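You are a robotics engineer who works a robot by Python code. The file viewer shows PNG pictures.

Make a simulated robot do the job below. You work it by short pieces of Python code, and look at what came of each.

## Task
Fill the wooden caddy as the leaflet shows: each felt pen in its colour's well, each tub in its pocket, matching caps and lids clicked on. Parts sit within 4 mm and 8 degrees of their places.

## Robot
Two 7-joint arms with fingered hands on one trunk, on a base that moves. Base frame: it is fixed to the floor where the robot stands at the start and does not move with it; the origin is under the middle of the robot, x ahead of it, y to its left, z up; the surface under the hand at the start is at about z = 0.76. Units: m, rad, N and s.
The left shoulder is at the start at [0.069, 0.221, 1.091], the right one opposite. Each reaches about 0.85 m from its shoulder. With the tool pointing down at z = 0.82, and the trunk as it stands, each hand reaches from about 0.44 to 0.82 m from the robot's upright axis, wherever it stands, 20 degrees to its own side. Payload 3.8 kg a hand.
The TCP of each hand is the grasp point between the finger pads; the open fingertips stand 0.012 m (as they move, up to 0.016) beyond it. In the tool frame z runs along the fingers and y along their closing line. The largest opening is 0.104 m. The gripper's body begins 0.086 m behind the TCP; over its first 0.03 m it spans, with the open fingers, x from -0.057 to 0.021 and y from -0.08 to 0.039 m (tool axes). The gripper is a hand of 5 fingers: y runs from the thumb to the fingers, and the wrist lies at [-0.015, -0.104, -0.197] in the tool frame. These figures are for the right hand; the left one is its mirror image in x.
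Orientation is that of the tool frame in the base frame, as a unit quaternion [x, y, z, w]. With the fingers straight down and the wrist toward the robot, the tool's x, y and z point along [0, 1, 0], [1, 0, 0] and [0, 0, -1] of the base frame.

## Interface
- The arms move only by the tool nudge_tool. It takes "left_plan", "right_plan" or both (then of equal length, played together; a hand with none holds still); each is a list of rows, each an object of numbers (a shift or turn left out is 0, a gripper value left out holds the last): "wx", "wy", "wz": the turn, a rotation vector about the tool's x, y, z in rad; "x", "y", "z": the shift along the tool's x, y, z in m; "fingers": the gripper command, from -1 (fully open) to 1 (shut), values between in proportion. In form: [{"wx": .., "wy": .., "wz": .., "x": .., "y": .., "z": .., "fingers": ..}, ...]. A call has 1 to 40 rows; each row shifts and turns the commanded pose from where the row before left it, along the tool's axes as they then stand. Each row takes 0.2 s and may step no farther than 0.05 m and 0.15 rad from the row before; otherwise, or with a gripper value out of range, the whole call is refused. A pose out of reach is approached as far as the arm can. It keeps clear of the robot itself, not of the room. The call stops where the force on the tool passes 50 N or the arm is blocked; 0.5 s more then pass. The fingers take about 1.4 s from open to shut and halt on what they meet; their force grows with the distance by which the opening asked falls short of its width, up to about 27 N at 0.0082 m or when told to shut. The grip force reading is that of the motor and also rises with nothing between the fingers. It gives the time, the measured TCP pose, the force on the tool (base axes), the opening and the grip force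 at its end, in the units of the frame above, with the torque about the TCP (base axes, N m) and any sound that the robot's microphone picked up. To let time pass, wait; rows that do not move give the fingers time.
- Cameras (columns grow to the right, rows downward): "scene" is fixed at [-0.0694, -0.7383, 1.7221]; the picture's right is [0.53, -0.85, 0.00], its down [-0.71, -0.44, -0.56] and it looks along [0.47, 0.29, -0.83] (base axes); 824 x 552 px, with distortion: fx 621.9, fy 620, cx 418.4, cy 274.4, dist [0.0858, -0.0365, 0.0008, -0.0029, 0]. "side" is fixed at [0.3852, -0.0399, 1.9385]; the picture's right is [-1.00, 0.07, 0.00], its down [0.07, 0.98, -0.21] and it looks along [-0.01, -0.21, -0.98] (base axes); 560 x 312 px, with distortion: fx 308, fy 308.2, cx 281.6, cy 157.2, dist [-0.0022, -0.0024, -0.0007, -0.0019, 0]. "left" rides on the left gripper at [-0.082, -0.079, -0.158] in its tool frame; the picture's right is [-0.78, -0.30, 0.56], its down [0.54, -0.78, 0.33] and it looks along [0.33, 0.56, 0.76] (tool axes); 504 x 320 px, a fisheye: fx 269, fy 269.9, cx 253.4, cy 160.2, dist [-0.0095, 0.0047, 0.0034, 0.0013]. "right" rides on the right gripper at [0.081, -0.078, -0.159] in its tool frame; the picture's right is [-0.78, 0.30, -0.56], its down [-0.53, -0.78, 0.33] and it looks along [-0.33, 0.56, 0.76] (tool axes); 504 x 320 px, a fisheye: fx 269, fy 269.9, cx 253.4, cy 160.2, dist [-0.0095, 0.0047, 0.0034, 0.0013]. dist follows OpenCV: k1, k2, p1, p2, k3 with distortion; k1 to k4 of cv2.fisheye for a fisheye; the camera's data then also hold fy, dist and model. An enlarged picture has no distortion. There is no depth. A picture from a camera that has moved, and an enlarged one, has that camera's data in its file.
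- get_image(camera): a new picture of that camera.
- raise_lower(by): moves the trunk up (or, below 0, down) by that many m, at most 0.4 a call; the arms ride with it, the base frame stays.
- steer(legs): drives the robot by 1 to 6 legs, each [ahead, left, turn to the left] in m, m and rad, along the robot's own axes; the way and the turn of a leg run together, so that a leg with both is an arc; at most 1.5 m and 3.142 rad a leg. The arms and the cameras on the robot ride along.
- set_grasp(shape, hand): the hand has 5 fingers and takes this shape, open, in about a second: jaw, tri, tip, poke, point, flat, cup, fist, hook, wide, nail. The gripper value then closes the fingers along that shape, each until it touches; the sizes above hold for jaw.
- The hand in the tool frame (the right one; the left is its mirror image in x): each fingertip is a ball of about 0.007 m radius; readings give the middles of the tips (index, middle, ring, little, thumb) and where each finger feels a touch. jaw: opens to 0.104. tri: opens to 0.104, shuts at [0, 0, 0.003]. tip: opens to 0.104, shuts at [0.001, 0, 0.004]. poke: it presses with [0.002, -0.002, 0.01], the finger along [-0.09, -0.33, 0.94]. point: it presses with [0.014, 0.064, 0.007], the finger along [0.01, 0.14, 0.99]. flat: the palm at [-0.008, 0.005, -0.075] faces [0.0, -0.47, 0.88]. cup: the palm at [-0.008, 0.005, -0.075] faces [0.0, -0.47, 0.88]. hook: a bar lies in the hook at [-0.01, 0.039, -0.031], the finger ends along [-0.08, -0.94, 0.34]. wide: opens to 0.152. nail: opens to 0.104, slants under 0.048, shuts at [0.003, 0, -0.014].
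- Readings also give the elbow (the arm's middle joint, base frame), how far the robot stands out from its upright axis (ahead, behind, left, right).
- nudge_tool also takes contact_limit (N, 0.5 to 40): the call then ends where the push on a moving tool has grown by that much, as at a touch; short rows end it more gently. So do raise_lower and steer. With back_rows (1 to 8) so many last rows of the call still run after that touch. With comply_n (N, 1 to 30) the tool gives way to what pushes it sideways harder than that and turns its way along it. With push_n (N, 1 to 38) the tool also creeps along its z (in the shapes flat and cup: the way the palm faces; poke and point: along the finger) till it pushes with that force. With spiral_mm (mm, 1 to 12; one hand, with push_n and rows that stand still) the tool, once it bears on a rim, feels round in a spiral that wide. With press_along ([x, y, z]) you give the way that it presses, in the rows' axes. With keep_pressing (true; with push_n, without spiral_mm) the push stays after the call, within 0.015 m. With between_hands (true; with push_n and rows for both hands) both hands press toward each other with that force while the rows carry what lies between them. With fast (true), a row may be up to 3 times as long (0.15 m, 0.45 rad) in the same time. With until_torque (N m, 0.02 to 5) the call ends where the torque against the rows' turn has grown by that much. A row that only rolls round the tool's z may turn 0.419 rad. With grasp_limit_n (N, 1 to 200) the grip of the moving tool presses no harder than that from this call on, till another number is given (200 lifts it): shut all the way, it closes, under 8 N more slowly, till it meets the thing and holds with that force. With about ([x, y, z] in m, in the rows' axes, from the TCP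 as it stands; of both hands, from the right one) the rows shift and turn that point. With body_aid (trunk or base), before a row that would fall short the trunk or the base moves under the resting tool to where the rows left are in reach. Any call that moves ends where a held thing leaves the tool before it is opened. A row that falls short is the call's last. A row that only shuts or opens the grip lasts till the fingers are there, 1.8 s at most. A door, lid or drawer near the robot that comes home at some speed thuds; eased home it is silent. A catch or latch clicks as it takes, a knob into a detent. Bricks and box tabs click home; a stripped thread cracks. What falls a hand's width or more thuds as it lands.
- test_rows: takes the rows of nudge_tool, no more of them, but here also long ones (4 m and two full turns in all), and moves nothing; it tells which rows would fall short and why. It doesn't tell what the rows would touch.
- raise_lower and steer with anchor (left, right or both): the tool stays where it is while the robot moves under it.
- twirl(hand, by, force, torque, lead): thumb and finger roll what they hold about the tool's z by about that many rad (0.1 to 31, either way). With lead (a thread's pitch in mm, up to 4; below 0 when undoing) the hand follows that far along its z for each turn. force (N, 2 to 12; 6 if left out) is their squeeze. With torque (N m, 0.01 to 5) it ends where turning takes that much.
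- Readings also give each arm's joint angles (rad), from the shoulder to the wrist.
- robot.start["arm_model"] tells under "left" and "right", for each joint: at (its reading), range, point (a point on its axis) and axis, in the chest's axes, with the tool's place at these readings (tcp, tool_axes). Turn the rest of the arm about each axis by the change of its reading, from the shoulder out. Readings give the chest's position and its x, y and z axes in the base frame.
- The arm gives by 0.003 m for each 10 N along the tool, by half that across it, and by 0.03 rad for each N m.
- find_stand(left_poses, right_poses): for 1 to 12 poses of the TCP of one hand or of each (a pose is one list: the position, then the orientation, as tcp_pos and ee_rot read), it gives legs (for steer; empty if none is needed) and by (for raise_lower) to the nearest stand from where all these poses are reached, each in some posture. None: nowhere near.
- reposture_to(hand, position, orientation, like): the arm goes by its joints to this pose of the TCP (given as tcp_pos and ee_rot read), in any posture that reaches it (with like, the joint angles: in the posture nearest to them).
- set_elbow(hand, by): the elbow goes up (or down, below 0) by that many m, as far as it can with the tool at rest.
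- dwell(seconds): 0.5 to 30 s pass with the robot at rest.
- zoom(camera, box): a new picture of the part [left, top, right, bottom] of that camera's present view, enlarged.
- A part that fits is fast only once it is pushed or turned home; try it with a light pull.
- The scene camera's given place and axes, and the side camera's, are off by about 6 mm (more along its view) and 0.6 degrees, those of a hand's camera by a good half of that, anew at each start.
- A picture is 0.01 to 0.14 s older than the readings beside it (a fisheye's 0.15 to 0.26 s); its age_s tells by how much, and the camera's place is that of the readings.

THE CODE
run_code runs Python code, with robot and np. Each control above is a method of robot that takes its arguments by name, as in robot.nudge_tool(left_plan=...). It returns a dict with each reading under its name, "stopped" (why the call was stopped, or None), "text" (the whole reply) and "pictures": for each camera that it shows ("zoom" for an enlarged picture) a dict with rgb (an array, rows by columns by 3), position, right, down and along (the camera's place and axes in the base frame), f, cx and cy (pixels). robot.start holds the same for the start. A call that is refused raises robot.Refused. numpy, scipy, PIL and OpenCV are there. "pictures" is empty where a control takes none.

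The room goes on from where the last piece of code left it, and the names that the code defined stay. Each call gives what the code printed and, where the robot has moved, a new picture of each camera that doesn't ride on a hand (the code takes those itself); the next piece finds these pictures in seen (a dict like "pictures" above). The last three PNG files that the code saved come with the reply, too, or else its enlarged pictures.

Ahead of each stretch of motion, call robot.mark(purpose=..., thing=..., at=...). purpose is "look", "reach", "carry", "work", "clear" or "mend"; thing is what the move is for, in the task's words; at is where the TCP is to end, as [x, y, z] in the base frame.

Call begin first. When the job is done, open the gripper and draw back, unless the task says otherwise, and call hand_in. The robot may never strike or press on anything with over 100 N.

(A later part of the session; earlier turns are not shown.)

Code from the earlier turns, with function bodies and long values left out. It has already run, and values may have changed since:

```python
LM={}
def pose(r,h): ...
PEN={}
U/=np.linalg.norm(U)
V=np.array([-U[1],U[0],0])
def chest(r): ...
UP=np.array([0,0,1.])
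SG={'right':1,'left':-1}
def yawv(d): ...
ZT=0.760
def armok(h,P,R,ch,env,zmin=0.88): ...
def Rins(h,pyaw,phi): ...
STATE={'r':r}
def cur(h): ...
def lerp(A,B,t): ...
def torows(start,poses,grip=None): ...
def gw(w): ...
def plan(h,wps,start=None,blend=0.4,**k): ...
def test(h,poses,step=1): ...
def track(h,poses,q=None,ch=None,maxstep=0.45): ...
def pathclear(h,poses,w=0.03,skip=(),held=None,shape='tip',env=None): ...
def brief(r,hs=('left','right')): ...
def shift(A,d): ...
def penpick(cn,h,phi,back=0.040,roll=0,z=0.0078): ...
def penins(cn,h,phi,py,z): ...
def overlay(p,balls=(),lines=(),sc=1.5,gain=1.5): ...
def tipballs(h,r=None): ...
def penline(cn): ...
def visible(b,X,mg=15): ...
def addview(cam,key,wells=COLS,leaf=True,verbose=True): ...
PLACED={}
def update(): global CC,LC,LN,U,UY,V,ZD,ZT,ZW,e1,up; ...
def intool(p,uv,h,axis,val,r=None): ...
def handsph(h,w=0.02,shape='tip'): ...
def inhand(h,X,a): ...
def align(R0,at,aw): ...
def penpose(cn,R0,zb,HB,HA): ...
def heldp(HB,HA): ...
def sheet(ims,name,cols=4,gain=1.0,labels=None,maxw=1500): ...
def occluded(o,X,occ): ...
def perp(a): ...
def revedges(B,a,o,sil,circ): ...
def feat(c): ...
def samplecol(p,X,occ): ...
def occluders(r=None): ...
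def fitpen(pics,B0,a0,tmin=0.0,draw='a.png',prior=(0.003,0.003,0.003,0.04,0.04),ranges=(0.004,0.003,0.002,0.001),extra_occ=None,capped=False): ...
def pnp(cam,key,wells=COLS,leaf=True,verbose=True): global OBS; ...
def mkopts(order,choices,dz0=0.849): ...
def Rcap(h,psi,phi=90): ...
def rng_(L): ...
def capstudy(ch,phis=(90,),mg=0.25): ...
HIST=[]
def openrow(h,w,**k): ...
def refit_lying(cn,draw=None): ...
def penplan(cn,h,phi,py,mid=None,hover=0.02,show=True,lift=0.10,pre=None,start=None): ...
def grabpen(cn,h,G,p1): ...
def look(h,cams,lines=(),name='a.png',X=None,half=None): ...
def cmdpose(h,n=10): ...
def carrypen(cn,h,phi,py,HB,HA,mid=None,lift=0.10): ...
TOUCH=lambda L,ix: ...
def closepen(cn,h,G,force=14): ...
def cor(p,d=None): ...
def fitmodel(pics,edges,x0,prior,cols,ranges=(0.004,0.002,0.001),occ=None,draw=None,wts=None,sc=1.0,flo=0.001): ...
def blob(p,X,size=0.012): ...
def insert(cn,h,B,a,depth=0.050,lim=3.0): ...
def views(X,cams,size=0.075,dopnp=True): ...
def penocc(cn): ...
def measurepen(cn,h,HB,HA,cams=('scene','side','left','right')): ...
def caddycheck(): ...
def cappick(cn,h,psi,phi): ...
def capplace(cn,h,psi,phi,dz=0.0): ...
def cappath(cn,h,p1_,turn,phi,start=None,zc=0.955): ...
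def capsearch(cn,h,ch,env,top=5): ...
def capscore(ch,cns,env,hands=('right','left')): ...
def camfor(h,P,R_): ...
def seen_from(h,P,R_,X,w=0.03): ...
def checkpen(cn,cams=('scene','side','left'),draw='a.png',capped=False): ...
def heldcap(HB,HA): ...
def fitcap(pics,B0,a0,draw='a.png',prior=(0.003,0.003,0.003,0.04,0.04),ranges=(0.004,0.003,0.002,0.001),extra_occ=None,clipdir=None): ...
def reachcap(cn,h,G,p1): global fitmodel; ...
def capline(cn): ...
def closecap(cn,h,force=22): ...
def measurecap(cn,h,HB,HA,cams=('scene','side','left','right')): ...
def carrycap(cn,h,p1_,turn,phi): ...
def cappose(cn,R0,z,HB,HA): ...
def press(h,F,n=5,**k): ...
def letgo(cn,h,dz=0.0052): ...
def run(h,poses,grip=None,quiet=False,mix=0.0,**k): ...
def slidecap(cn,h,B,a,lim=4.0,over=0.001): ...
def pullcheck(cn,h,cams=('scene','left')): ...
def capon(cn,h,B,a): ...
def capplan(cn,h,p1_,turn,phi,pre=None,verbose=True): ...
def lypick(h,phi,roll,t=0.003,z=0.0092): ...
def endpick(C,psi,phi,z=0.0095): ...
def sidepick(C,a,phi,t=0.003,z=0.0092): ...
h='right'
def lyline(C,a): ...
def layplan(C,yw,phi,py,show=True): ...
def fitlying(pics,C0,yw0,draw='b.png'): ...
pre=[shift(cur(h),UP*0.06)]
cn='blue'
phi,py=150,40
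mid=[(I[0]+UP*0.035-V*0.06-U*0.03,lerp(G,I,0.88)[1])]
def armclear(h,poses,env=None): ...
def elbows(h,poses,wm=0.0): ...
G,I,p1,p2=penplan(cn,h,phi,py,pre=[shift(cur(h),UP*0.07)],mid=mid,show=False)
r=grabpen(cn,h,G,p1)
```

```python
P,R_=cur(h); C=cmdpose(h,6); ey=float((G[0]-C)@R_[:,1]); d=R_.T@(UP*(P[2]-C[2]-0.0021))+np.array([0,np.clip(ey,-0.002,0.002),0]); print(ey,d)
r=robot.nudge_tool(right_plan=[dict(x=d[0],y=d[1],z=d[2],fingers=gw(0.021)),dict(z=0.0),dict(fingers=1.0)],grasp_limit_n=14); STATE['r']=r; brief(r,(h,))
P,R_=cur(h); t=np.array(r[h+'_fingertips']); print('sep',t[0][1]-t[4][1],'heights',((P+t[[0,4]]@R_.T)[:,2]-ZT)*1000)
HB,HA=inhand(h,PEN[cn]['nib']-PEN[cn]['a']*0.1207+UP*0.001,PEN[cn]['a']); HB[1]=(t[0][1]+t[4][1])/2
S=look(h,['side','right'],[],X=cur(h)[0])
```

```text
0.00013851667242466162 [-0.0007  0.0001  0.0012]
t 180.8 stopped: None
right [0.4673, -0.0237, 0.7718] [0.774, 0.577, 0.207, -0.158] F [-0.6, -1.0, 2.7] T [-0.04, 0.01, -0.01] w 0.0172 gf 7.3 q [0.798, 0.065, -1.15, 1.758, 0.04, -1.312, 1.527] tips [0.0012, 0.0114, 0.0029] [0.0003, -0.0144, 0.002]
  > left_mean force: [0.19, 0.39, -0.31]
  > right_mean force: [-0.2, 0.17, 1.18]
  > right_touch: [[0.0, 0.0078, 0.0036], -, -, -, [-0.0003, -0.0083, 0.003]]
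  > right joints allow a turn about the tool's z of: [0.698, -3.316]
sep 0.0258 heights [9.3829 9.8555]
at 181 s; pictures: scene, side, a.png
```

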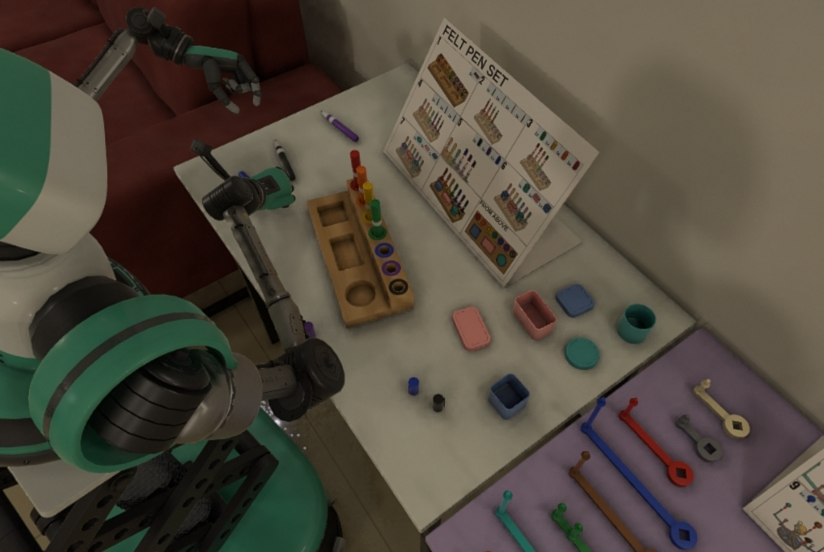

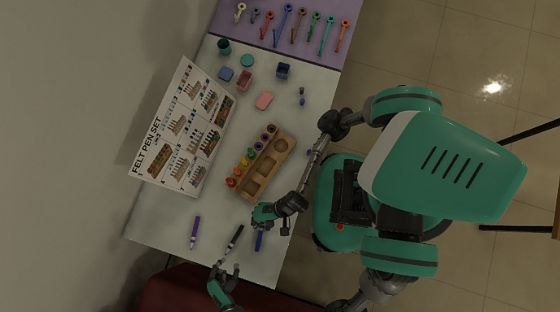

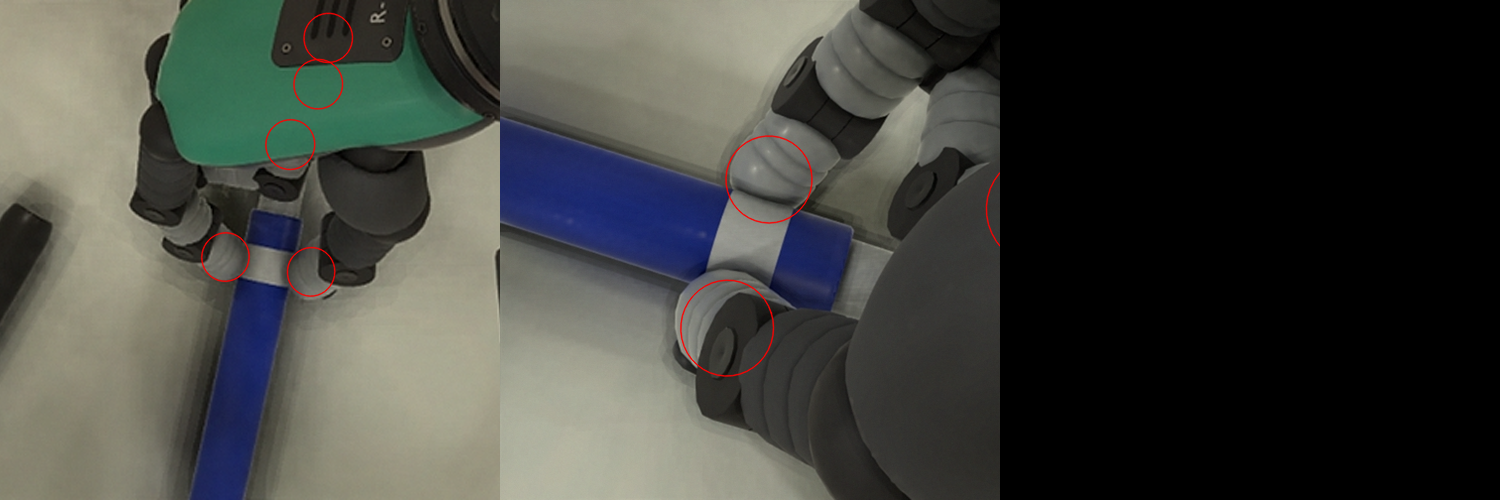

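```python
for hh,_,r_ in HIST:
    if r_['time_s']<135:
        P,R_=pose(r_,hh); t=np.array(r_[hh+'_fingertips']); print(hh,r_['time_s'],np.round(P,3),r_[hh+'_gripper_force'],t[0],t[4],[l for l in r_['text'].split('\n') if '_touch' in l])
print(STATE['r']['text'])
```

```text
left 33.7 [ 0.51  -0.254  0.906] 14.4 [-0.0012  0.011   0.0034] [-0.0001 -0.0125  0.002 ] ['left_touch: [[-0.0009, 0.0071, 0.0053], -, -, -, [-0.0005, -0.0081, 0.0036]]']
left 36.8 [ 0.51  -0.254  0.854] 13.5 [-0.0012  0.011   0.0034] [-0.0012 -0.0133  0.003 ] ['left_touch: [[-0.0009, 0.007, 0.0045], -, -, -, [-0.0007, -0.008, 0.0033]]']
left 41.6 [0.44  0.112 0.796] 0.1 [-0.0003  0.0213  0.0039] [-0.0002 -0.0229  0.003 ] []
left 43.3 [0.44  0.111 0.772] 0.1 [-0.0003  0.0213  0.0039] [-0.0002 -0.0229  0.003 ] ['left_touch: [-, -, -, -, [0.006, -0.0239, 0.0116]]']
left 49.9 [ 0.534 -0.225  0.906] 13.9 [-0.0021  0.0135  0.0037] [-0.0012 -0.0113  0.0018] ['left_touch: [[-0.0011, 0.0087, 0.0037], -, -, -, [-0.0008, -0.0056, 0.0036]]']
left 53.0 [ 0.533 -0.222  0.854] 13.6 [-0.0009  0.013   0.0032] [-0.0012 -0.0113  0.0018] ['left_touch: [[-0.002, 0.0085, 0.0042], -, -, -, [-0.0003, -0.0051, 0.0046]]']
left 59.8 [ 0.641 -0.077  0.796] 0.0 [-0.0009  0.0214  0.0042] [ 0.0003 -0.0229  0.0021] []
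left 61.6 [ 0.641 -0.078  0.772] 0.1 [-0.0005  0.0213  0.0039] [ 0.0003 -0.0229  0.0021] ['left_touch: [-, -, -, -, [-0.0027, -0.0267, 0.0127]]']
left 67.2 [ 0.563 -0.192  0.906] 13.8 [-0.0012  0.0125  0.0029] [ 0.0004 -0.013   0.0024] ['left_touch: [[-0.0016, 0.0087, 0.0026], -, -, -, [-0.0007, -0.0074, 0.0038]]']
left 70.3 [ 0.562 -0.191  0.851] 14.1 [-0.0012  0.0125  0.0029] [-0.001  -0.0127  0.0024] ['left_touch: [[-0.0017, 0.008, 0.0031], -, -, -, [0.0, -0.0071, 0.0042]]']
left 74.0 [0.569 0.081 0.881] 0.0 [-0.0003  0.0222  0.0033] [ 0.0002 -0.0225  0.0037] []
right 79.9 [ 0.226 -0.595  0.784] 0.0 [-0.0001  0.0228  0.0047] [ 0.0005 -0.0238  0.0026] []
right 85.1 [ 0.535 -0.232  0.927] 22.0 [0.0018 0.01   0.0041] [ 0.001  -0.0153  0.0015] ['right_touch: [[0.0007, 0.0061, 0.004], -, -, -, [0.0011, -0.011, 0.0017]]']
right 87.0 [ 0.538 -0.227  0.893] 22.3 [0.0018 0.01   0.0041] [ 0.001  -0.0153  0.0015] ['right_touch: [[0.001, 0.0056, 0.0036], -, -, -, [0.0001, -0.011, 0.0017]]']
right 88.9 [ 0.539 -0.229  0.895] 22.0 [0.0005 0.01   0.0035] [ 0.0038 -0.0153  0.0016] ['right_touch: [[0.0009, 0.0076, 0.0047], -, -, -, [0.004, -0.0105, 0.0021]]']
right 94.3 [ 0.228 -0.453  0.786] 0.1 [-0.0009  0.0227  0.0038] [-0.0005 -0.0235  0.0027] []
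right 99.3 [ 0.563 -0.196  0.927] 22.3 [0.0015 0.0108 0.0032] [ 0.0008 -0.0155  0.0035] ['right_touch: [[0.001, 0.007, 0.0038], -, -, -, [0.0005, -0.01, 0.0032]]']
right 101.3 [ 0.563 -0.196  0.894] 21.9 [0.0015 0.0108 0.0032] [ 0.0008 -0.0155  0.0035] ['right_touch: [[0.0009, 0.0063, 0.0034], -, -, -, [0.0007, -0.0095, 0.0032]]']
right 103.4 [ 0.565 -0.197  0.896] 21.9 [0.0015 0.0108 0.0032] [ 0.0008 -0.0155  0.0035] ['right_touch: [[0.0013, 0.0065, 0.004], -, -, -, [0.0007, -0.0103, 0.0033]]']
right 110.4 [ 0.337 -0.119  0.784] 0.1 [0.0001 0.0246 0.0042] [ 0.0001 -0.0243  0.0029] []
right 117.4 [ 0.509 -0.261  0.925] 21.9 [0.0008 0.0098 0.0035] [ 0.0011 -0.0144  0.0031] ['right_touch: [[0.0007, 0.0057, 0.0035], -, -, -, [0.0011, -0.0103, 0.0031]]']
right 119.1 [ 0.51  -0.261  0.891] 22.7 [0.0008 0.0098 0.0035] [-0.001  -0.0152  0.0016] ['right_touch: [[0.0012, 0.0073, 0.0044], -, -, -, [0.001, -0.0099, 0.0035]]']
right 121.0 [ 0.512 -0.262  0.896] 22.0 [0.0008 0.0098 0.0035] [ 0.0002 -0.0152  0.0017] ['right_touch: [[0.0014, 0.0072, 0.0047], -, -, -, [0.0012, -0.01, 0.0028]]']
right 126.5 [ 0.175 -0.531  0.784] 0.1 [-0.0003  0.0231  0.0035] [ 0.0011 -0.0241  0.0029] []
right 131.9 [ 0.321 -0.418  0.929] 0.1 [0.0013 0.0105 0.0049] [-0.0002 -0.007   0.0037] []
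right 134.7 [ 0.582 -0.319  1.023] 0.1 [-0.0002  0.0321  0.0046] [-0.001  -0.0332  0.0026] []
time_s: 180.8
left_tcp_pos: [0.5705, 0.0798, 0.8811]
left_ee_rot: [0.765, 0.487, -0.354, 0.228]
left_wrist_force: [-0.3, -0.5, -0.9]
left_mean force: [0.19, 0.39, -0.31]
left_torque: [0.03, 0.0, -0.01]
left_width: 0.0326
left_gripper_force: 0.1
left_shape: tip
left_fingertips: [[-0.0003, 0.0222, 0.0033], [0.0086, -0.0039, -0.0477], [0.0258, -0.0073, -0.0565], [0.036, -0.0077, -0.0617], [0.0002, -0.0225, 0.0037]]
left_joint angles: [0.536, 0.775, 0.12, 1.499, 1.644, -1.429, 0.044]
left_elbow: [0.229, 0.2708, 0.9033]
right_tcp_pos: [0.4673, -0.0237, 0.7718]
right_ee_rot: [0.774, 0.577, 0.207, -0.158]
right_wrist_force: [-0.6, -1.0, 2.7]
right_mean force: [-0.2, 0.17, 1.18]
right_torque: [-0.04, 0.01, -0.01]
right_width: 0.0172
right_gripper_force: 7.3
right_shape: tip
right_fingertips: [[0.0012, 0.0114, 0.0029], [-0.0075, -0.0031, -0.054], [-0.0237, -0.0071, -0.0626], [-0.0361, -0.0069, -0.068], [0.0003, -0.0144, 0.002]]
right_touch: [[0.0, 0.0078, 0.0036], -, -, -, [-0.0003, -0.0083, 0.003]]
right_joint angles: [0.798, 0.065, -1.15, 1.758, 0.04, -1.312, 1.527]
right_elbow: [0.1711, -0.373, 0.8493]
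right joints allow a turn about the tool's z of: [0.698, -3.316]
trunk travel left (down, up): [-0.173, 0.284]
robot x, y, heading: [-0.0178, -0.1131, -0.206]
stands out: [0.598, 0.337, 0.552, 0.32]
chest position: [0.0101, -0.1219, 1.0957]
chest axes: [[0.9571, -0.2005, -0.2092], [0.205, 0.9788, 0.0], [0.2048, -0.0429, 0.9779]]
at 181 s; pictures: none, as the robot has not moved
```

```python
r=robot.dwell(seconds=0.5); STATE['r']=r; brief(r,(h,))
P,R_=cur(h); t=np.array(r[h+'_fingertips']); print('sep',t[0][1]-t[4][1],'heights',((P+t[[0,4]]@R_.T)[:,2]-ZT)*1000)
```

```text
t 181.3 stopped: None
right [0.4673, -0.0236, 0.7718] [0.774, 0.577, 0.207, -0.158] F [0.4, -0.3, 1.7] T [-0.02, 0.01, -0.02] w 0.0164 gf 13.9 q [0.798, 0.065, -1.15, 1.758, 0.04, -1.312, 1.527] tips [0.0011, 0.0108, 0.0029] [0.0003, -0.0144, 0.002]
  > left_mean force: [0.21, -0.27, -0.31]
  > right_mean force: [-0.11, -0.61, 2.29]
  > right_touch: [[0.001, 0.0069, 0.0024], -, -, -, [-0.0006, -0.0076, 0.0026]]
sep 0.0252 heights [9.336  9.8555]
at 181 s; pictures: scene, side
```

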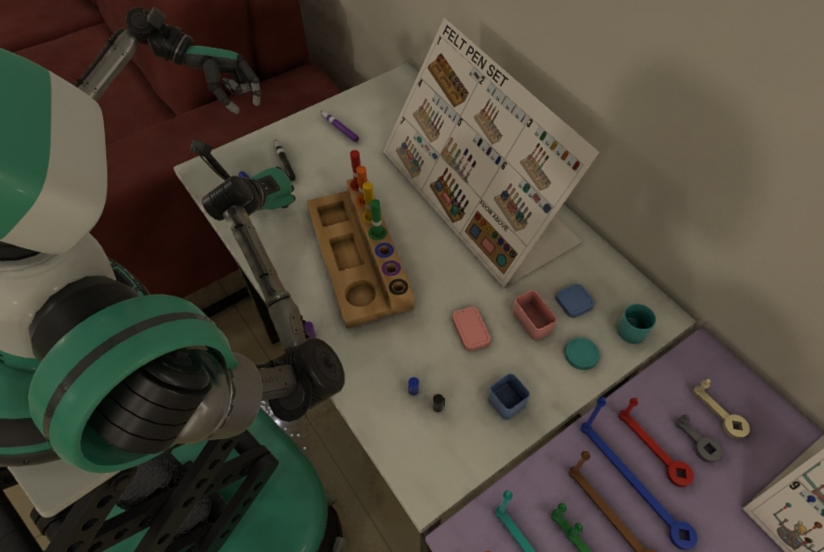

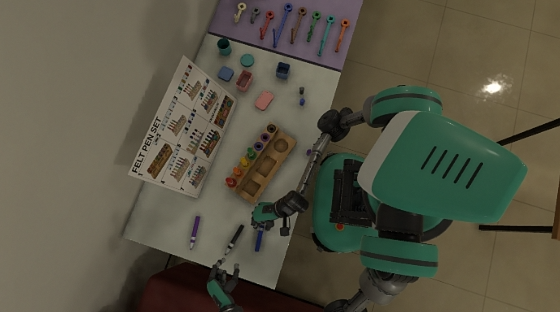

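```python
HB,HA=inhand(h,PEN[cn]['nib']-PEN[cn]['a']*0.1207+UP*0.001,PEN[cn]['a']); HB[1]=(t[0][1]+t[4][1])/2
r=carrypen(cn,h,phi,py,HB,HA,mid=mid); print(r['right_elbow'])
B,a,S=measurepen(cn,h,HB,HA)
```

```text
every row is in reach (22, 'held:pen_green')
t 187.2 stopped: None
right [0.4513, -0.3265, 0.9077] [-0.296, 0.816, 0.169, 0.467] F [-0.3, 0.2, -0.7] T [-0.01, -0.01, -0.01] w 0.0136 gf 6.3 q [1.237, 1.126, -1.115, 1.81, 2.421, -1.051, -2.531] tips [0.0011, 0.0108, 0.0029] [0.0013, -0.0141, 0.0029]
  > right_touch: [[-0.0004, 0.0066, 0.0057], -, -, -, [0.0004, -0.0086, 0.004]]
  > right joints allow a turn about the tool's z of: [2.618, -2.967]
C-M before [ 0.5444  0.747  -0.3466] err mm [-1.1678  0.5539  1.0105] deg [-0.291   0.0924 -0.1451]
[0.0843, -0.6223, 1.0228]
left 18 true-read at TCP mm [ 0.5381  0.7062 -2.5291] rot deg [-0.0748 -0.0262  0.0019] rms 0.18052677078983764
right 3 true-read at TCP mm [-1.9044 -0.3519  0.4897] rot deg [ 0.0281 -0.003  -0.0056] rms 0.11062540124192974
pen fit n {'scene': 0, 'side': 75, 'left': 103, 'right': 68} inl 0.79 float {'left': [0.1, 0.0, -0.4], 'right': [0.0, -0.5, 0.5]} butt [ 0.4594 -0.3249  0.8224] axis [-0.0356 -0.0031  0.9994]
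butt-well [3.723  1.5275 6.9713] tilt 2.0488794856588797 vs predicted [ 5.0241  1.4044 -2.0358]
at 187 s; pictures: scene, side, a.png
```

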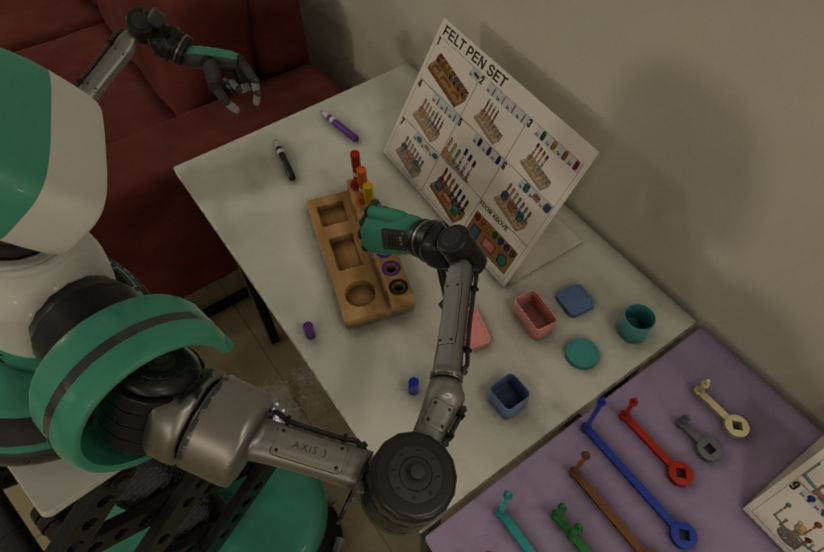

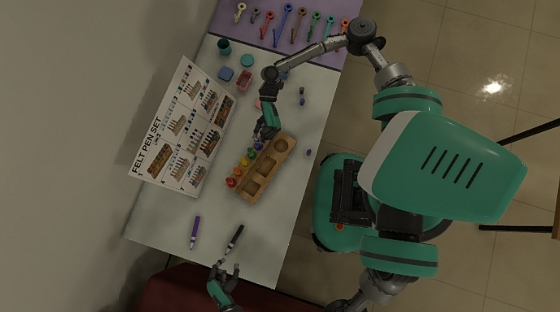

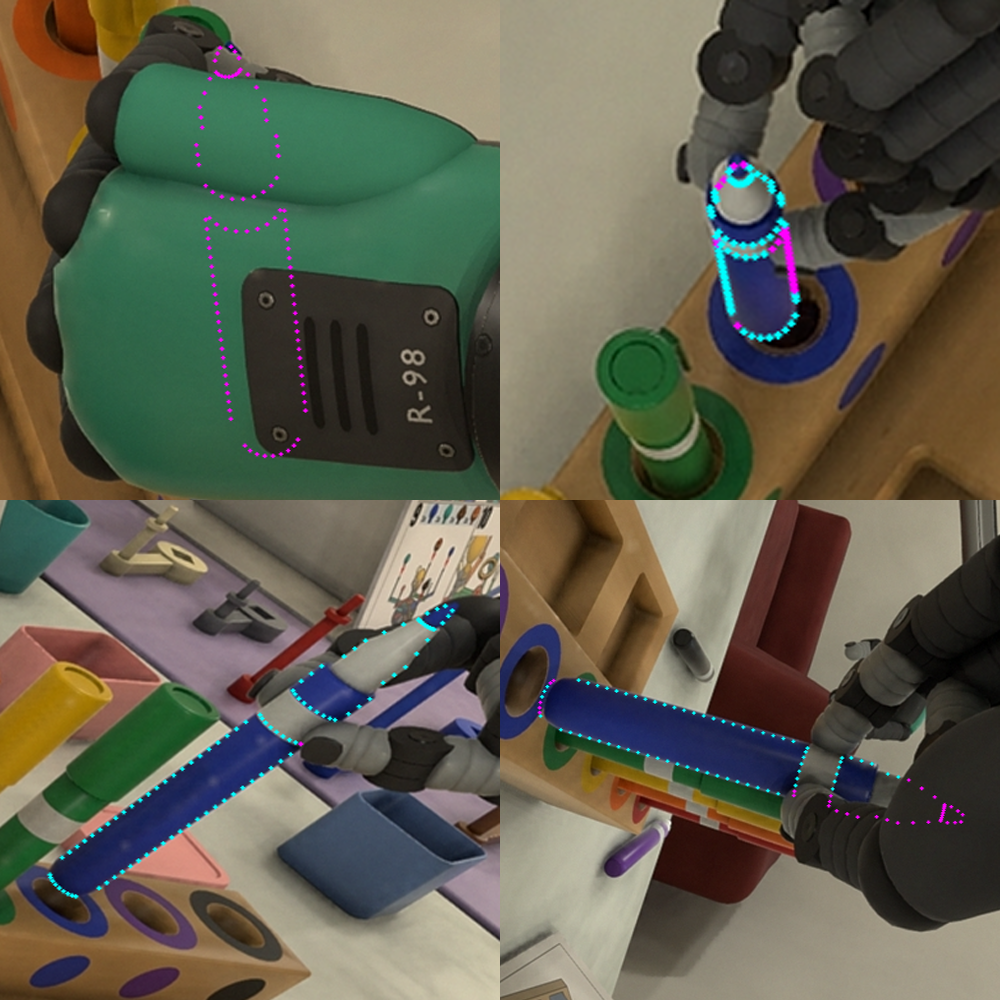

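```python
d=insert(cn,h,B,a)
S=look(h,['side','left','right'],[],X=LM['well_blue']+UP*0.03)
```

```text
t 190.3 stopped: stopped in row 7 (right hand): the force on the tool changed by as much as was asked; the commanded pose now lies on the row's line, as far along as the tool got
right [0.4516, -0.3282, 0.8542] [-0.293, 0.823, 0.175, 0.454] F [-1.0, -0.6, 0.5] T [-0.02, 0.05, -0.02] w 0.0126 gf 8.4 q [1.176, 1.093, -1.168, 1.751, 2.417, -1.03, -2.616] tips [0.0006, 0.0099, 0.0033] [0.0001, -0.0132, 0.0031]
  > right_touch: [[0.001, 0.0063, 0.0045], -, -, -, [-0.0004, -0.0092, 0.0042]]
  > right joints allow a turn about the tool's z of: [2.793, -3.142]
  > stopped in row 7 (right hand): the force on the tool changed by as much as was asked; the commanded pose now lies on the row's line, as far along as the tool got
C-M before [ 0.6684 -0.0959  0.0642] err mm [ 0.98   -0.4359  3.2284] deg [ 0.3227 -0.1893  0.0494]
butt now rel. well [  1.2612   0.0502 -46.7421]
at 190 s; pictures: scene, side, a.png
```

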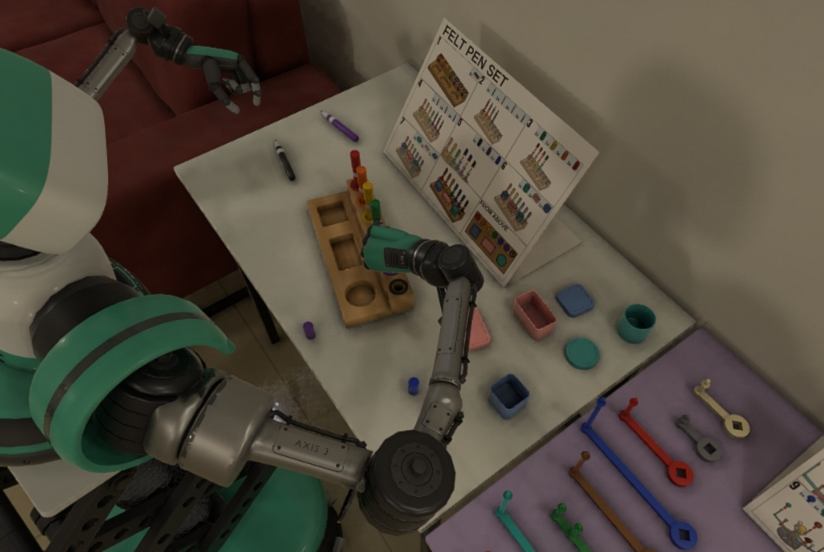

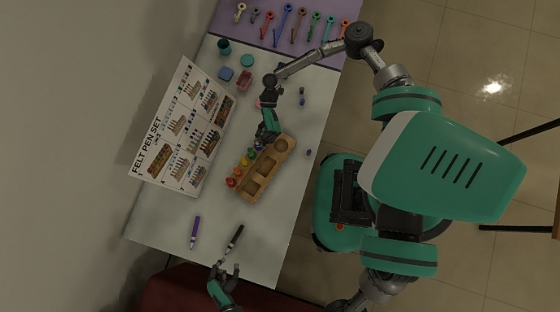

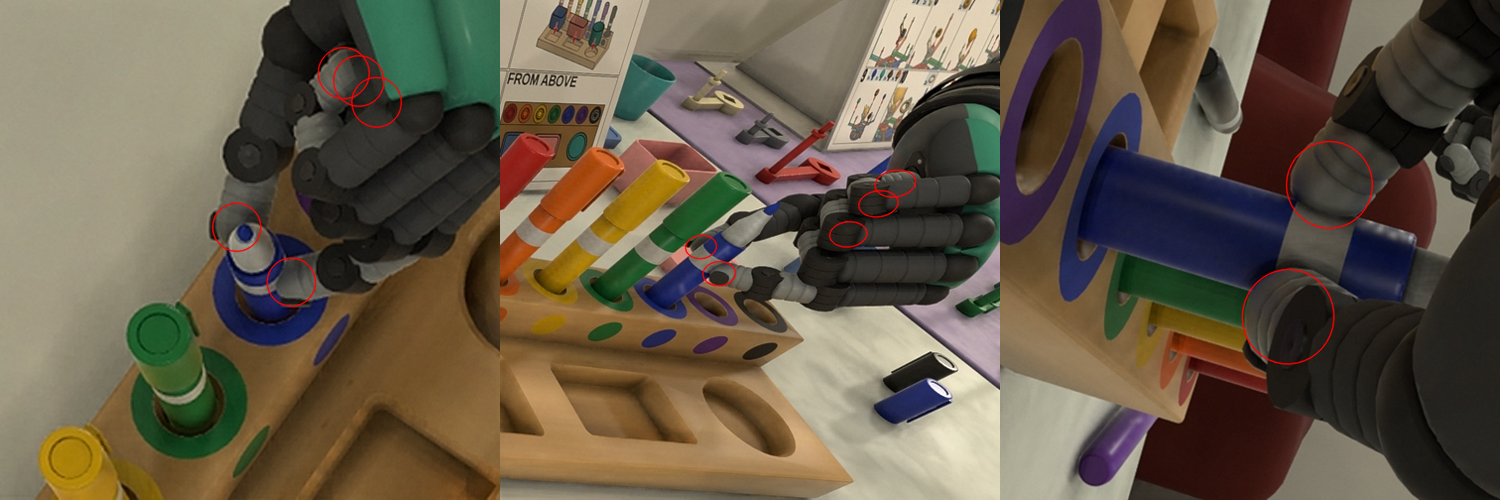

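```python
PLACED['blue']=False; update()
def study(cn,h,phi,py,start=None,q0=None,off=0.06):
    G=penpick(cn,h,phi,z=0.0115); s=start or cur(h)
    p1=plan(h,[shift(G,UP*0.10),shift(G,UP*0.02)],start=s)
    f=np.radians(phi); HA=np.array([SG[h]*np.cos(f),0,-np.sin(f)]); HB=G[1].T@(PEN[cn]['nib']-PEN[cn]['a']*0.1207-G[0])
    I=penpose(cn,Rins(h,py,phi),0.008,HB,HA)
    a=shift(G,UP*0.10); b=(I[0]+UP*0.035-V*off-U*0.03,lerp(G,I,0.88)[1])
    m1=(np.array([0.52,-0.08,0.93]),lerp(G,I,0.45)[1]); mid=[m1,b]
    p2=plan(h,[a]+mid+[shift(I,UP*0.045),I],start=G,blend=0.35)
    allp=p1+[G]+p2+[shift(I,-UP*0.025),shift(I,-UP*0.053)]
    q,m=track(h,allp,q=q0)
    print(cn,phi,py,len(p1),len(p2),'margin',(round(m.min(),2),round(m[len(p1)],2),round(m[-1],2)) if q is not None else ('none',m,len(allp)),'reach',min(pathclear(h,p1+[G],0.03,skip=('pen_'+cn,))),'hand',min(pathclear(h,allp[len(p1)+2:],0.016,skip=('pen_'+cn,))),'carry',min(pathclear(h,p2[1:-2],0.016,skip=('pen_'+cn,),held=heldp(HB,HA))), test(h,allp)[:60] if start is None else '')
    return G,I,p1,p2,mid
for phi in (145,155,165):
    for py in (-40,-20,0,20): o=study('purple','left',phi,py)
```

```text
purple 145 -40 8 24 margin (np.float64(0.23), np.float64(0.56), np.float64(0.57)) reach (15, 'table') hand (7, 'pen_blue') carry (25, 'held:pen_blue') every row is in reach
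purple 145 -20 8 22 margin (np.float64(0.16), np.float64(0.56), np.float64(0.5)) reach (15, 'table') hand (13, 'pen_blue') carry (25, 'held:pen_blue') every row is in reach
purple 145 0 8 20 margin (np.float64(0.16), np.float64(0.56), np.float64(0.57)) reach (15, 'table') hand (18, 'pen_blue') carry (25, 'held:pen_blue') every row is in reach
purple 145 20 8 20 margin (np.float64(0.16), np.float64(0.56), np.float64(0.38)) reach (15, 'table') hand (23, 'pen_blue') carry (25, 'held:pen_blue') every row is in reach
purple 155 -40 8 24 margin (np.float64(0.14), np.float64(0.68), np.float64(0.53)) reach (21, 'table') hand (8, 'pen_blue') carry (25, 'held:pen_blue') every row is in reach
purple 155 -20 8 22 margin (np.float64(0.09), np.float64(0.68), np.float64(0.48)) reach (21, 'table') hand (13, 'pen_blue') carry (25, 'held:pen_blue') every row is in reach
purple 155 0 8 20 margin (np.float64(0.12), np.float64(0.68), np.float64(0.57)) reach (21, 'table') hand (18, 'pen_blue') carry (25, 'held:pen_blue') every row is in reach
purple 155 20 8 20 margin (np.float64(0.17), np.float64(0.68), np.float64(0.34)) reach (21, 'table') hand (23, 'pen_blue') carry (25, 'held:pen_blue') every row is in reach
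purple 165 -40 9 24 margin (np.float64(0.08), np.float64(0.77), np.float64(0.53)) reach (22, 'table') hand (8, 'pen_blue') carry (25, 'held:pen_blue') every row is in reach
purple 165 -20 9 22 margin (np.float64(0.05), np.float64(0.77), np.float64(0.49)) reach (22, 'table') hand (14, 'pen_blue') carry (25, 'held:pen_blue') every row is in reach
purple 165 0 9 20 margin (np.float64(0.09), np.float64(0.77), np.float64(0.58)) reach (22, 'table') hand (11, 'cap_purple') carry (25, 'held:pen_blue') every row is in reach
purple 165 20 9 20 margin (np.float64(0.19), np.float64(0.77), np.float64(0.32)) reach (22, 'table') hand (23, 'pen_blue') carry (25, 'held:pen_blue') every row is in reach
at 190 s; pictures: scene, side
```

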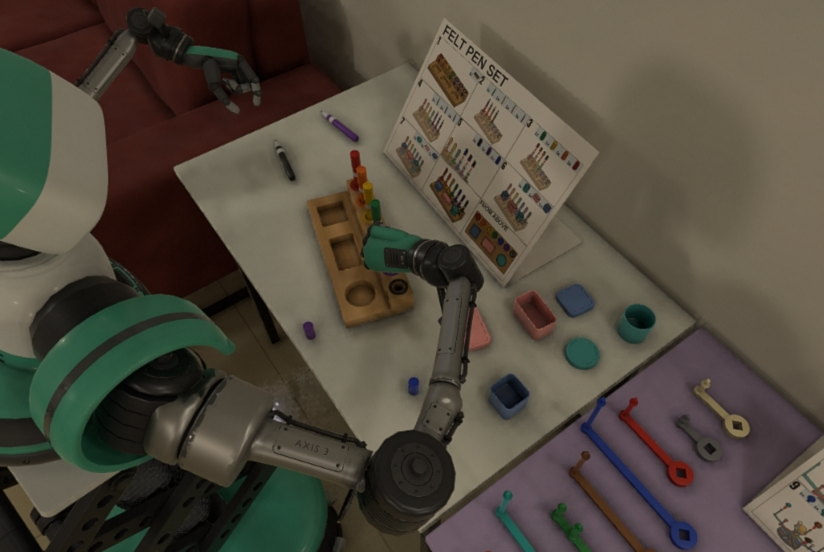

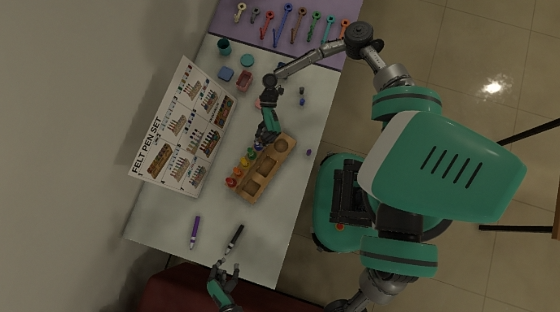

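```python
def study(cn,h,phi,py,m1p,f1,f2=0.88,start=None,q0=None,off=0.05,verbose=False,pre=[]):
    G=penpick(cn,h,phi,z=0.0115); s=start or cur(h)
    p1=plan(h,pre+[shift(G,UP*0.10),shift(G,UP*0.02)],start=s)
    f=np.radians(phi); HA=np.array([SG[h]*np.cos(f),0,-np.sin(f)]); HB=G[1].T@(PEN[cn]['nib']-PEN[cn]['a']*0.1207-G[0])
    I=penpose(cn,Rins(h,py,phi),0.008,HB,HA)
    a=shift(G,UP*0.10); b=(I[0]+UP*0.035-V*off-U*0.03,lerp(G,I,f2)[1])
    mid=([(np.array(m1p),lerp(G,I,f1)[1])] if m1p is not None else [])+[b]
    p2=plan(h,[a]+mid+[shift(I,UP*0.045),I],start=G,blend=0.35)
    allp=p1+[G]+p2+[shift(I,-UP*0.025),shift(I,-UP*0.053)]
    q,m=track(h,allp,q=q0)
    print(cn,phi,py,m1p,f1,f2,len(p1),len(p2),'margin',np.round([m.min(),m[len(p1)],m[-1]],2) if q is not None else ('none',m,len(allp)),'reach',min(pathclear(h,p1+[G],0.03,skip=('pen_'+cn,))),'hand',min(pathclear(h,allp[len(p1)+2:],0.016,skip=('pen_'+cn,))),'carry',min(pathclear(h,p2[1:-2],0.016,skip=('pen_'+cn,),held=heldp(HB,HA))), test(h,allp)[:60] if start is None else '')
    if verbose: print(np.round(m,2)); print(np.round(q[m.argmin()],2)); print(np.round(elbows(h,allp,0.1)[::3],3)); print(pathclear(h,p2[1:],0.016,skip=('pen_'+cn,),held=heldp(HB,HA)))
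    return G,I,p1,p2,mid
for m1p,f1,f2 in [(None,0,0.9),(None,0,0.7),((0.54,-0.10,0.94),0.3,0.8),((0.54,-0.10,0.94),0.6,0.9),((0.55,-0.12,0.99),0.4,0.85)]:
    o=study('purple','left',150,8,m1p,f1,f2)
o=study('purple','left',150,8,None,0,0.8,verbose=True)
print([j['range'] for j in robot.start['arm_model']['left']['joints']] if 'joints' in robot.start['arm_model']['left'] else robot.start['arm_model']['left'].keys())
```

```text
purple 150 8 None 0 0.9 8 20 margin [0.32 0.63 0.5 ] reach (20, 'table') hand (5, 'pen_red') carry (-8, 'held:pen_red') every row is in reach
purple 150 8 None 0 0.7 8 21 margin [0.31 0.63 0.5 ] reach (20, 'table') hand (4, 'pen_red') carry (-13, 'held:pen_red') every row is in reach
purple 150 8 (0.54, -0.1, 0.94) 0.3 0.8 8 21 margin [0.26 0.63 0.5 ] reach (20, 'table') hand (20, 'pen_blue') carry (25, 'held:pen_blue') every row is in reach
purple 150 8 (0.54, -0.1, 0.94) 0.6 0.9 8 21 margin [0.21 0.63 0.47] reach (20, 'table') hand (20, 'pen_blue') carry (24, 'held:pen_blue') every row is in reach
purple 150 8 (0.55, -0.12, 0.99) 0.4 0.85 8 20 margin [0.28 0.63 0.5 ] reach (20, 'table') hand (20, 'pen_blue') carry (25, 'held:pen_blue') every row is in reach
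purple 150 8 None 0 0.8 8 20 margin [0.33 0.63 0.5 ] reach (20, 'table') hand (2, 'pen_red') carry (-8, 'held:pen_red') every row is in reach
[0.56 0.6  0.65 0.7  0.75 0.73 0.68 0.67 0.63 0.65 0.7  0.76 0.74 0.71 0.67 0.63 0.59 0.52 0.44 0.39 0.35 0.33 0.34 0.33 0.34 0.38 0.44 0.48 0.49
 0.5  0.5 ]
[ 1.14  0.16 -1.17  2.14  0.07 -1.67  0.15]
[[ 0.232  0.273  0.909 -0.212  0.619]
 [ 0.302  0.226  0.935 -0.13   0.743]
 [ 0.324  0.182  0.934 -0.093  0.684]
 [ 0.322  0.179  0.93  -0.093  0.647]
 [ 0.322  0.203  0.946 -0.103  0.831]
 [ 0.307  0.218  0.936 -0.122  0.726]
 [ 0.31   0.175  0.911 -0.103  0.441]
 [ 0.336  0.117  0.927 -0.057  0.334]
 [ 0.362  0.047  0.976 -0.007  0.357]
 [ 0.367  0.026  1.001  0.005  0.493]
 [ 0.359  0.03   0.976 -0.004  0.5  ]]
[(39, 'held:table'), (77, 'held:table'), (90, 'held:leaf'), (94, 'held:pen_red'), (58, 'held:pen_red'), (23, 'held:pen_red'), (-8, 'held:pen_red'), (-1, 'held:pen_red'), (2, 'pen_red'), (9, 'pen_orange'), (17, 'pen_yellow'), (23, 'held:pen_green'), (29, 'held:pen_blue'), (31, 'held:pen_blue'), (32, 'held:pen_blue'), (26, 'held:pen_blue'), (25, 'held:pen_blue'), (17, 'held:bar'), (8, 'held:bar')]
dict_keys(['at', 'range', 'point', 'axis', 'slides', 'tcp', 'tool_axes'])
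at 190 s; pictures: scene, side
```

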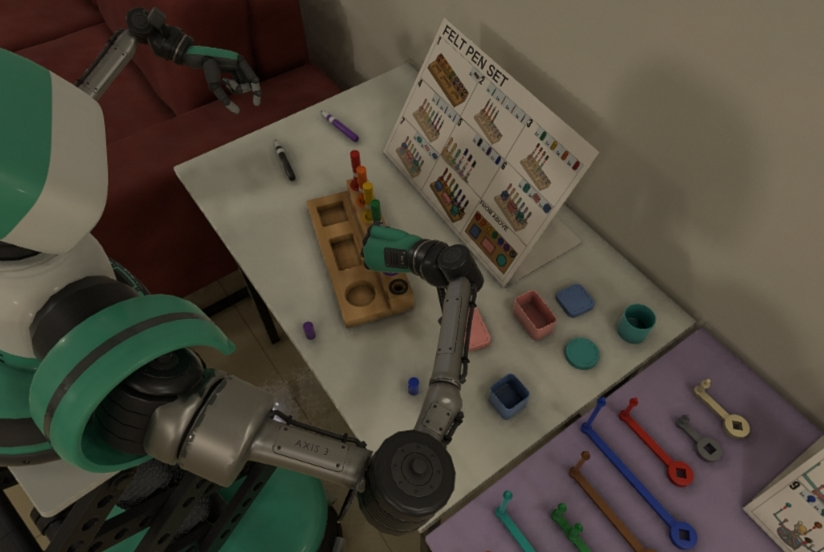

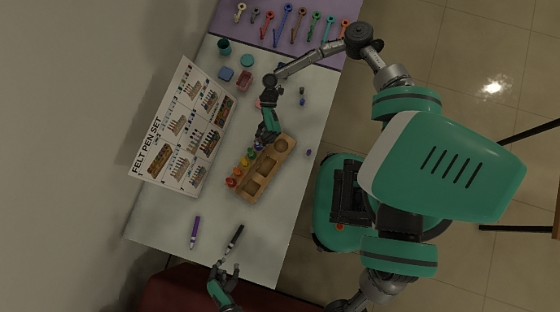

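```python
s=cur('right'); back=shift(s,-s[1][:,2]*0.05+UP*0.01)
for X in [(0.36,-0.54,0.90),(0.40,-0.56,0.90),(0.42,-0.55,0.87),(0.34,-0.58,0.86),(0.38,-0.58,0.86)]:
    for psi,ph in [(40,90),(60,105),(80,110)]:
        Pk=(np.array(X),Rcap('right',psi,ph)); p=plan('right',[back,Pk]); q,m=track('right',p)
        print(X,psi,ph,len(p),np.round([m.min(),m[-1]],2) if q is not None else None,test('right',p)[:50],min(pathclear('right',p[1:],0.03)),np.round(elbows('right',p,0.1)[-1],2) if q is not None else '')
```

```text
(0.36, -0.54, 0.9) 40 90 17 [0.45 0.55] every row is in reach (22, 'pen_blue') [-0.04 -0.64  1.06 -0.12  0.55]
(0.36, -0.54, 0.9) 60 105 14 [0.45 0.49] every row is in reach (22, 'pen_blue') [-0.05 -0.63  1.05 -0.13  0.49]
(0.36, -0.54, 0.9) 80 110 12 [0.44 0.6 ] every row is in reach (20, 'pen_blue') [-0.04 -0.64  1.05 -0.12  0.6 ]
(0.4, -0.56, 0.9) 40 90 17 [0.45 0.74] every row is in reach (22, 'pen_blue') [ 0.   -0.64  1.08 -0.08  0.74]
(0.4, -0.56, 0.9) 60 105 14 [0.45 0.68] every row is in reach (22, 'pen_blue') [-0.01 -0.64  1.08 -0.1   0.68]
(0.4, -0.56, 0.9) 80 110 12 [0.39 0.73] every row is in reach (20, 'pen_blue') [ 0.   -0.64  1.08 -0.08  0.73]
(0.42, -0.55, 0.87) 40 90 17 [0.39 0.78] every row is in reach (22, 'pen_blue') [ 0.02 -0.64  1.06 -0.07  0.78]
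(0.42, -0.55, 0.87) 60 105 14 [0.39 0.72] every row is in reach (22, 'pen_blue') [ 0.01 -0.64  1.06 -0.08  0.72]
(0.42, -0.55, 0.87) 80 110 12 [0.39 0.79] every row is in reach (20, 'pen_blue') [ 0.02 -0.64  1.06 -0.07  0.79]
(0.34, -0.58, 0.86) 40 90 17 [0.45 0.62] every row is in reach (22, 'pen_blue') [-0.06 -0.63  1.04 -0.14  0.62]
(0.34, -0.58, 0.86) 60 105 14 [0.45 0.57] every row is in reach (22, 'pen_blue') [-0.07 -0.62  1.02 -0.16  0.57]
(0.34, -0.58, 0.86) 80 110 12 [0.44 0.64] every row is in reach (20, 'pen_blue') [-0.06 -0.63  1.02 -0.14  0.67]
(0.38, -0.58, 0.86) 40 90 17 [0.45 0.74] every row is in reach (22, 'pen_blue') [-0.02 -0.64  1.04 -0.1   0.74]
(0.38, -0.58, 0.86) 60 105 14 [0.45 0.68] every row is in reach (22, 'pen_blue') [-0.03 -0.64  1.06 -0.12  0.68]
(0.38, -0.58, 0.86) 80 110 12 [0.39 0.75] every row is in reach (20, 'pen_blue') [-0.02 -0.64  1.06 -0.1   0.75]
at 190 s; pictures: scene, side
```

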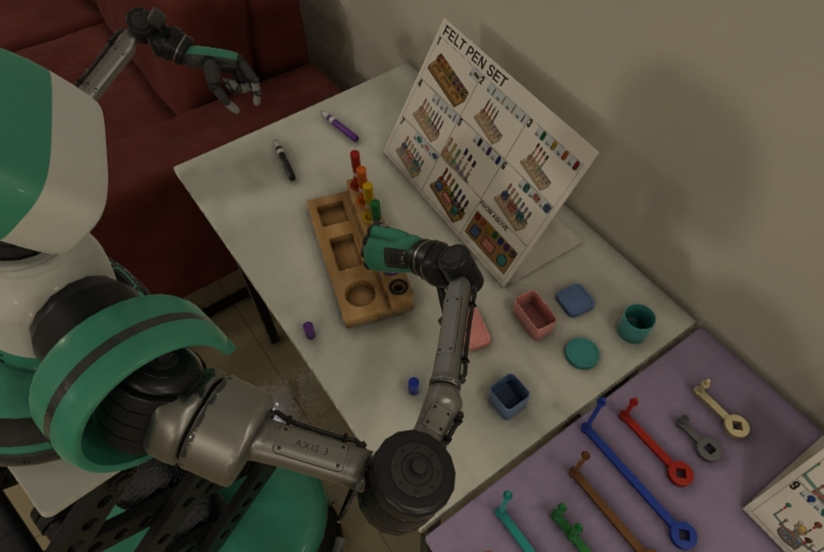

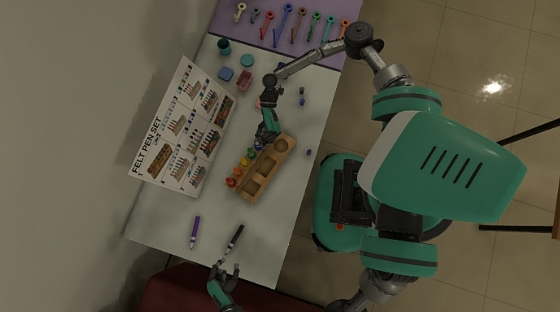

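```python
def run2(pl,pr,gl=None,gr=None,**k):
    n=max(len(pl),len(pr)); rows={}
    for hh,ps,g_ in (('left',pl,gl),('right',pr,gr)):
        st=(cmdpose(hh,6),cur(hh)[1]); ps=list(ps)+[ps[-1]]*(n-len(ps))
        if isinstance(g_,list): g_=g_+[g_[-1]]*(n-len(g_))
        rows[hh+'_plan']=torows(st,ps,g_)
    assert n<=40
    r=robot.nudge_tool(**rows,**k); STATE['r']=r; HIST.append(('left',pl[-1],r)); HIST.append(('right',pr[-1],r)); brief(r)
    for hh,ps in (('left',pl),('right',pr)): print(hh,'err',(cur(hh)[0]-ps[-1][0])*1000,r[hh+'_elbow'])
    return r
Pk=(np.array([0.38,-0.57,0.87]),Rcap('right',60,100))
robot.mark(purpose='clear',thing='blue felt pen',at=list(map(float,Pk[0])))
r=openrow('right',0.030); brief(r,('right',))
s=cur('right'); back=shift(s,-s[1][:,2]*0.05+UP*0.01); pr=plan('right',[back,Pk])
cn,h,phi,py='purple','left',150,8
G,I,p1,p2,mid=study(cn,h,phi,py,(0.54,-0.10,0.95),0.3,0.8)
p1=plan(h,[shift(G,UP*0.10),shift(G,UP*0.02)],n=len(pr))
robot.mark(purpose='reach',thing='purple felt pen',at=list(map(float,G[0])))
r=run2(p1,pr,gw(0.030),gw(0.032))
B_,a_=checkpen('blue',cams=('scene','side','right'),draw='b.png')
S=look(h,['scene','side','left'],penline(cn) if False else [],X=G[0])
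```

```text
t 191.8 stopped: None
right [0.4517, -0.3279, 0.8542] [-0.294, 0.823, 0.174, 0.454] F [0.2, 0.4, -0.2] T [0.05, 0.05, -0.04] w 0.0303 gf 0.0 q [1.176, 1.091, -1.168, 1.751, 2.417, -1.03, -2.616] tips [0.0006, 0.0224, 0.0039] [-0.0002, -0.0215, 0.0032]
  > left_mean force: [0.19, -0.08, -0.08]
  > right_mean force: [0.25, -0.1, 0.1]
  > right joints allow a turn about the tool's z of: [2.793, -3.142]
purple 150 8 (0.54, -0.1, 0.95) 0.3 0.8 8 21 margin [0.26 0.63 0.5 ] reach (20, 'table') hand (20, 'pen_blue') carry (25, 'held:pen_blue') every row is in reach
t 195.3 stopped: None
left [0.7217, -0.007, 0.7948] [0.764, 0.591, -0.205, 0.158] F [0.3, -0.1, 0.0] T [0.04, -0.03, -0.01] w 0.0326 gf 0.1 q [1.021, 0.508, -0.34, 1.007, 1.112, -1.096, 0.033] tips [-0.0003, 0.0222, 0.0033] [0.0002, -0.0225, 0.0037]
right [0.3813, -0.5698, 0.8692] [0.256, 0.963, -0.022, 0.081] F [-0.6, 0.3, -0.8] T [0.01, -0.03, -0.01] w 0.0327 gf 0.1 q [1.22, 1.524, -1.052, 1.791, 2.047, -1.084, -1.192] tips [0.0006, 0.0231, 0.0038] [-0.0004, -0.0245, 0.0029]
  > left joints allow a turn about the tool's z of: [0.524, -1.396]
  > right joints allow a turn about the tool's z of: [3.491, -2.269]
left err [1.1882 0.1296 0.4031] [0.3226, 0.172, 0.9295]
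right err [ 1.3  0.2 -0.8] [-0.0166, -0.6383, 1.0826]
right 21 true-read at TCP mm [-0.5616  1.2708  0.2218] rot deg [ 0.0847  0.0141 -0.0488] rms 0.17075056351365853
pen fit n {'scene': 65, 'side': 56, 'right': 63} inl 0.74 float {'right': [-0.0, -0.2, 0.2]} butt [ 0.4541 -0.3276  0.7692] axis [0.014  0.0084 0.9999]
blue butt rel well [ -1.5823  -1.106  -46.2319] nib rel well [ 0.1568 -0.0661 78.2516] tilt 0.9325824485818518
at 195 s; pictures: scene, side, b.png, a.png
```

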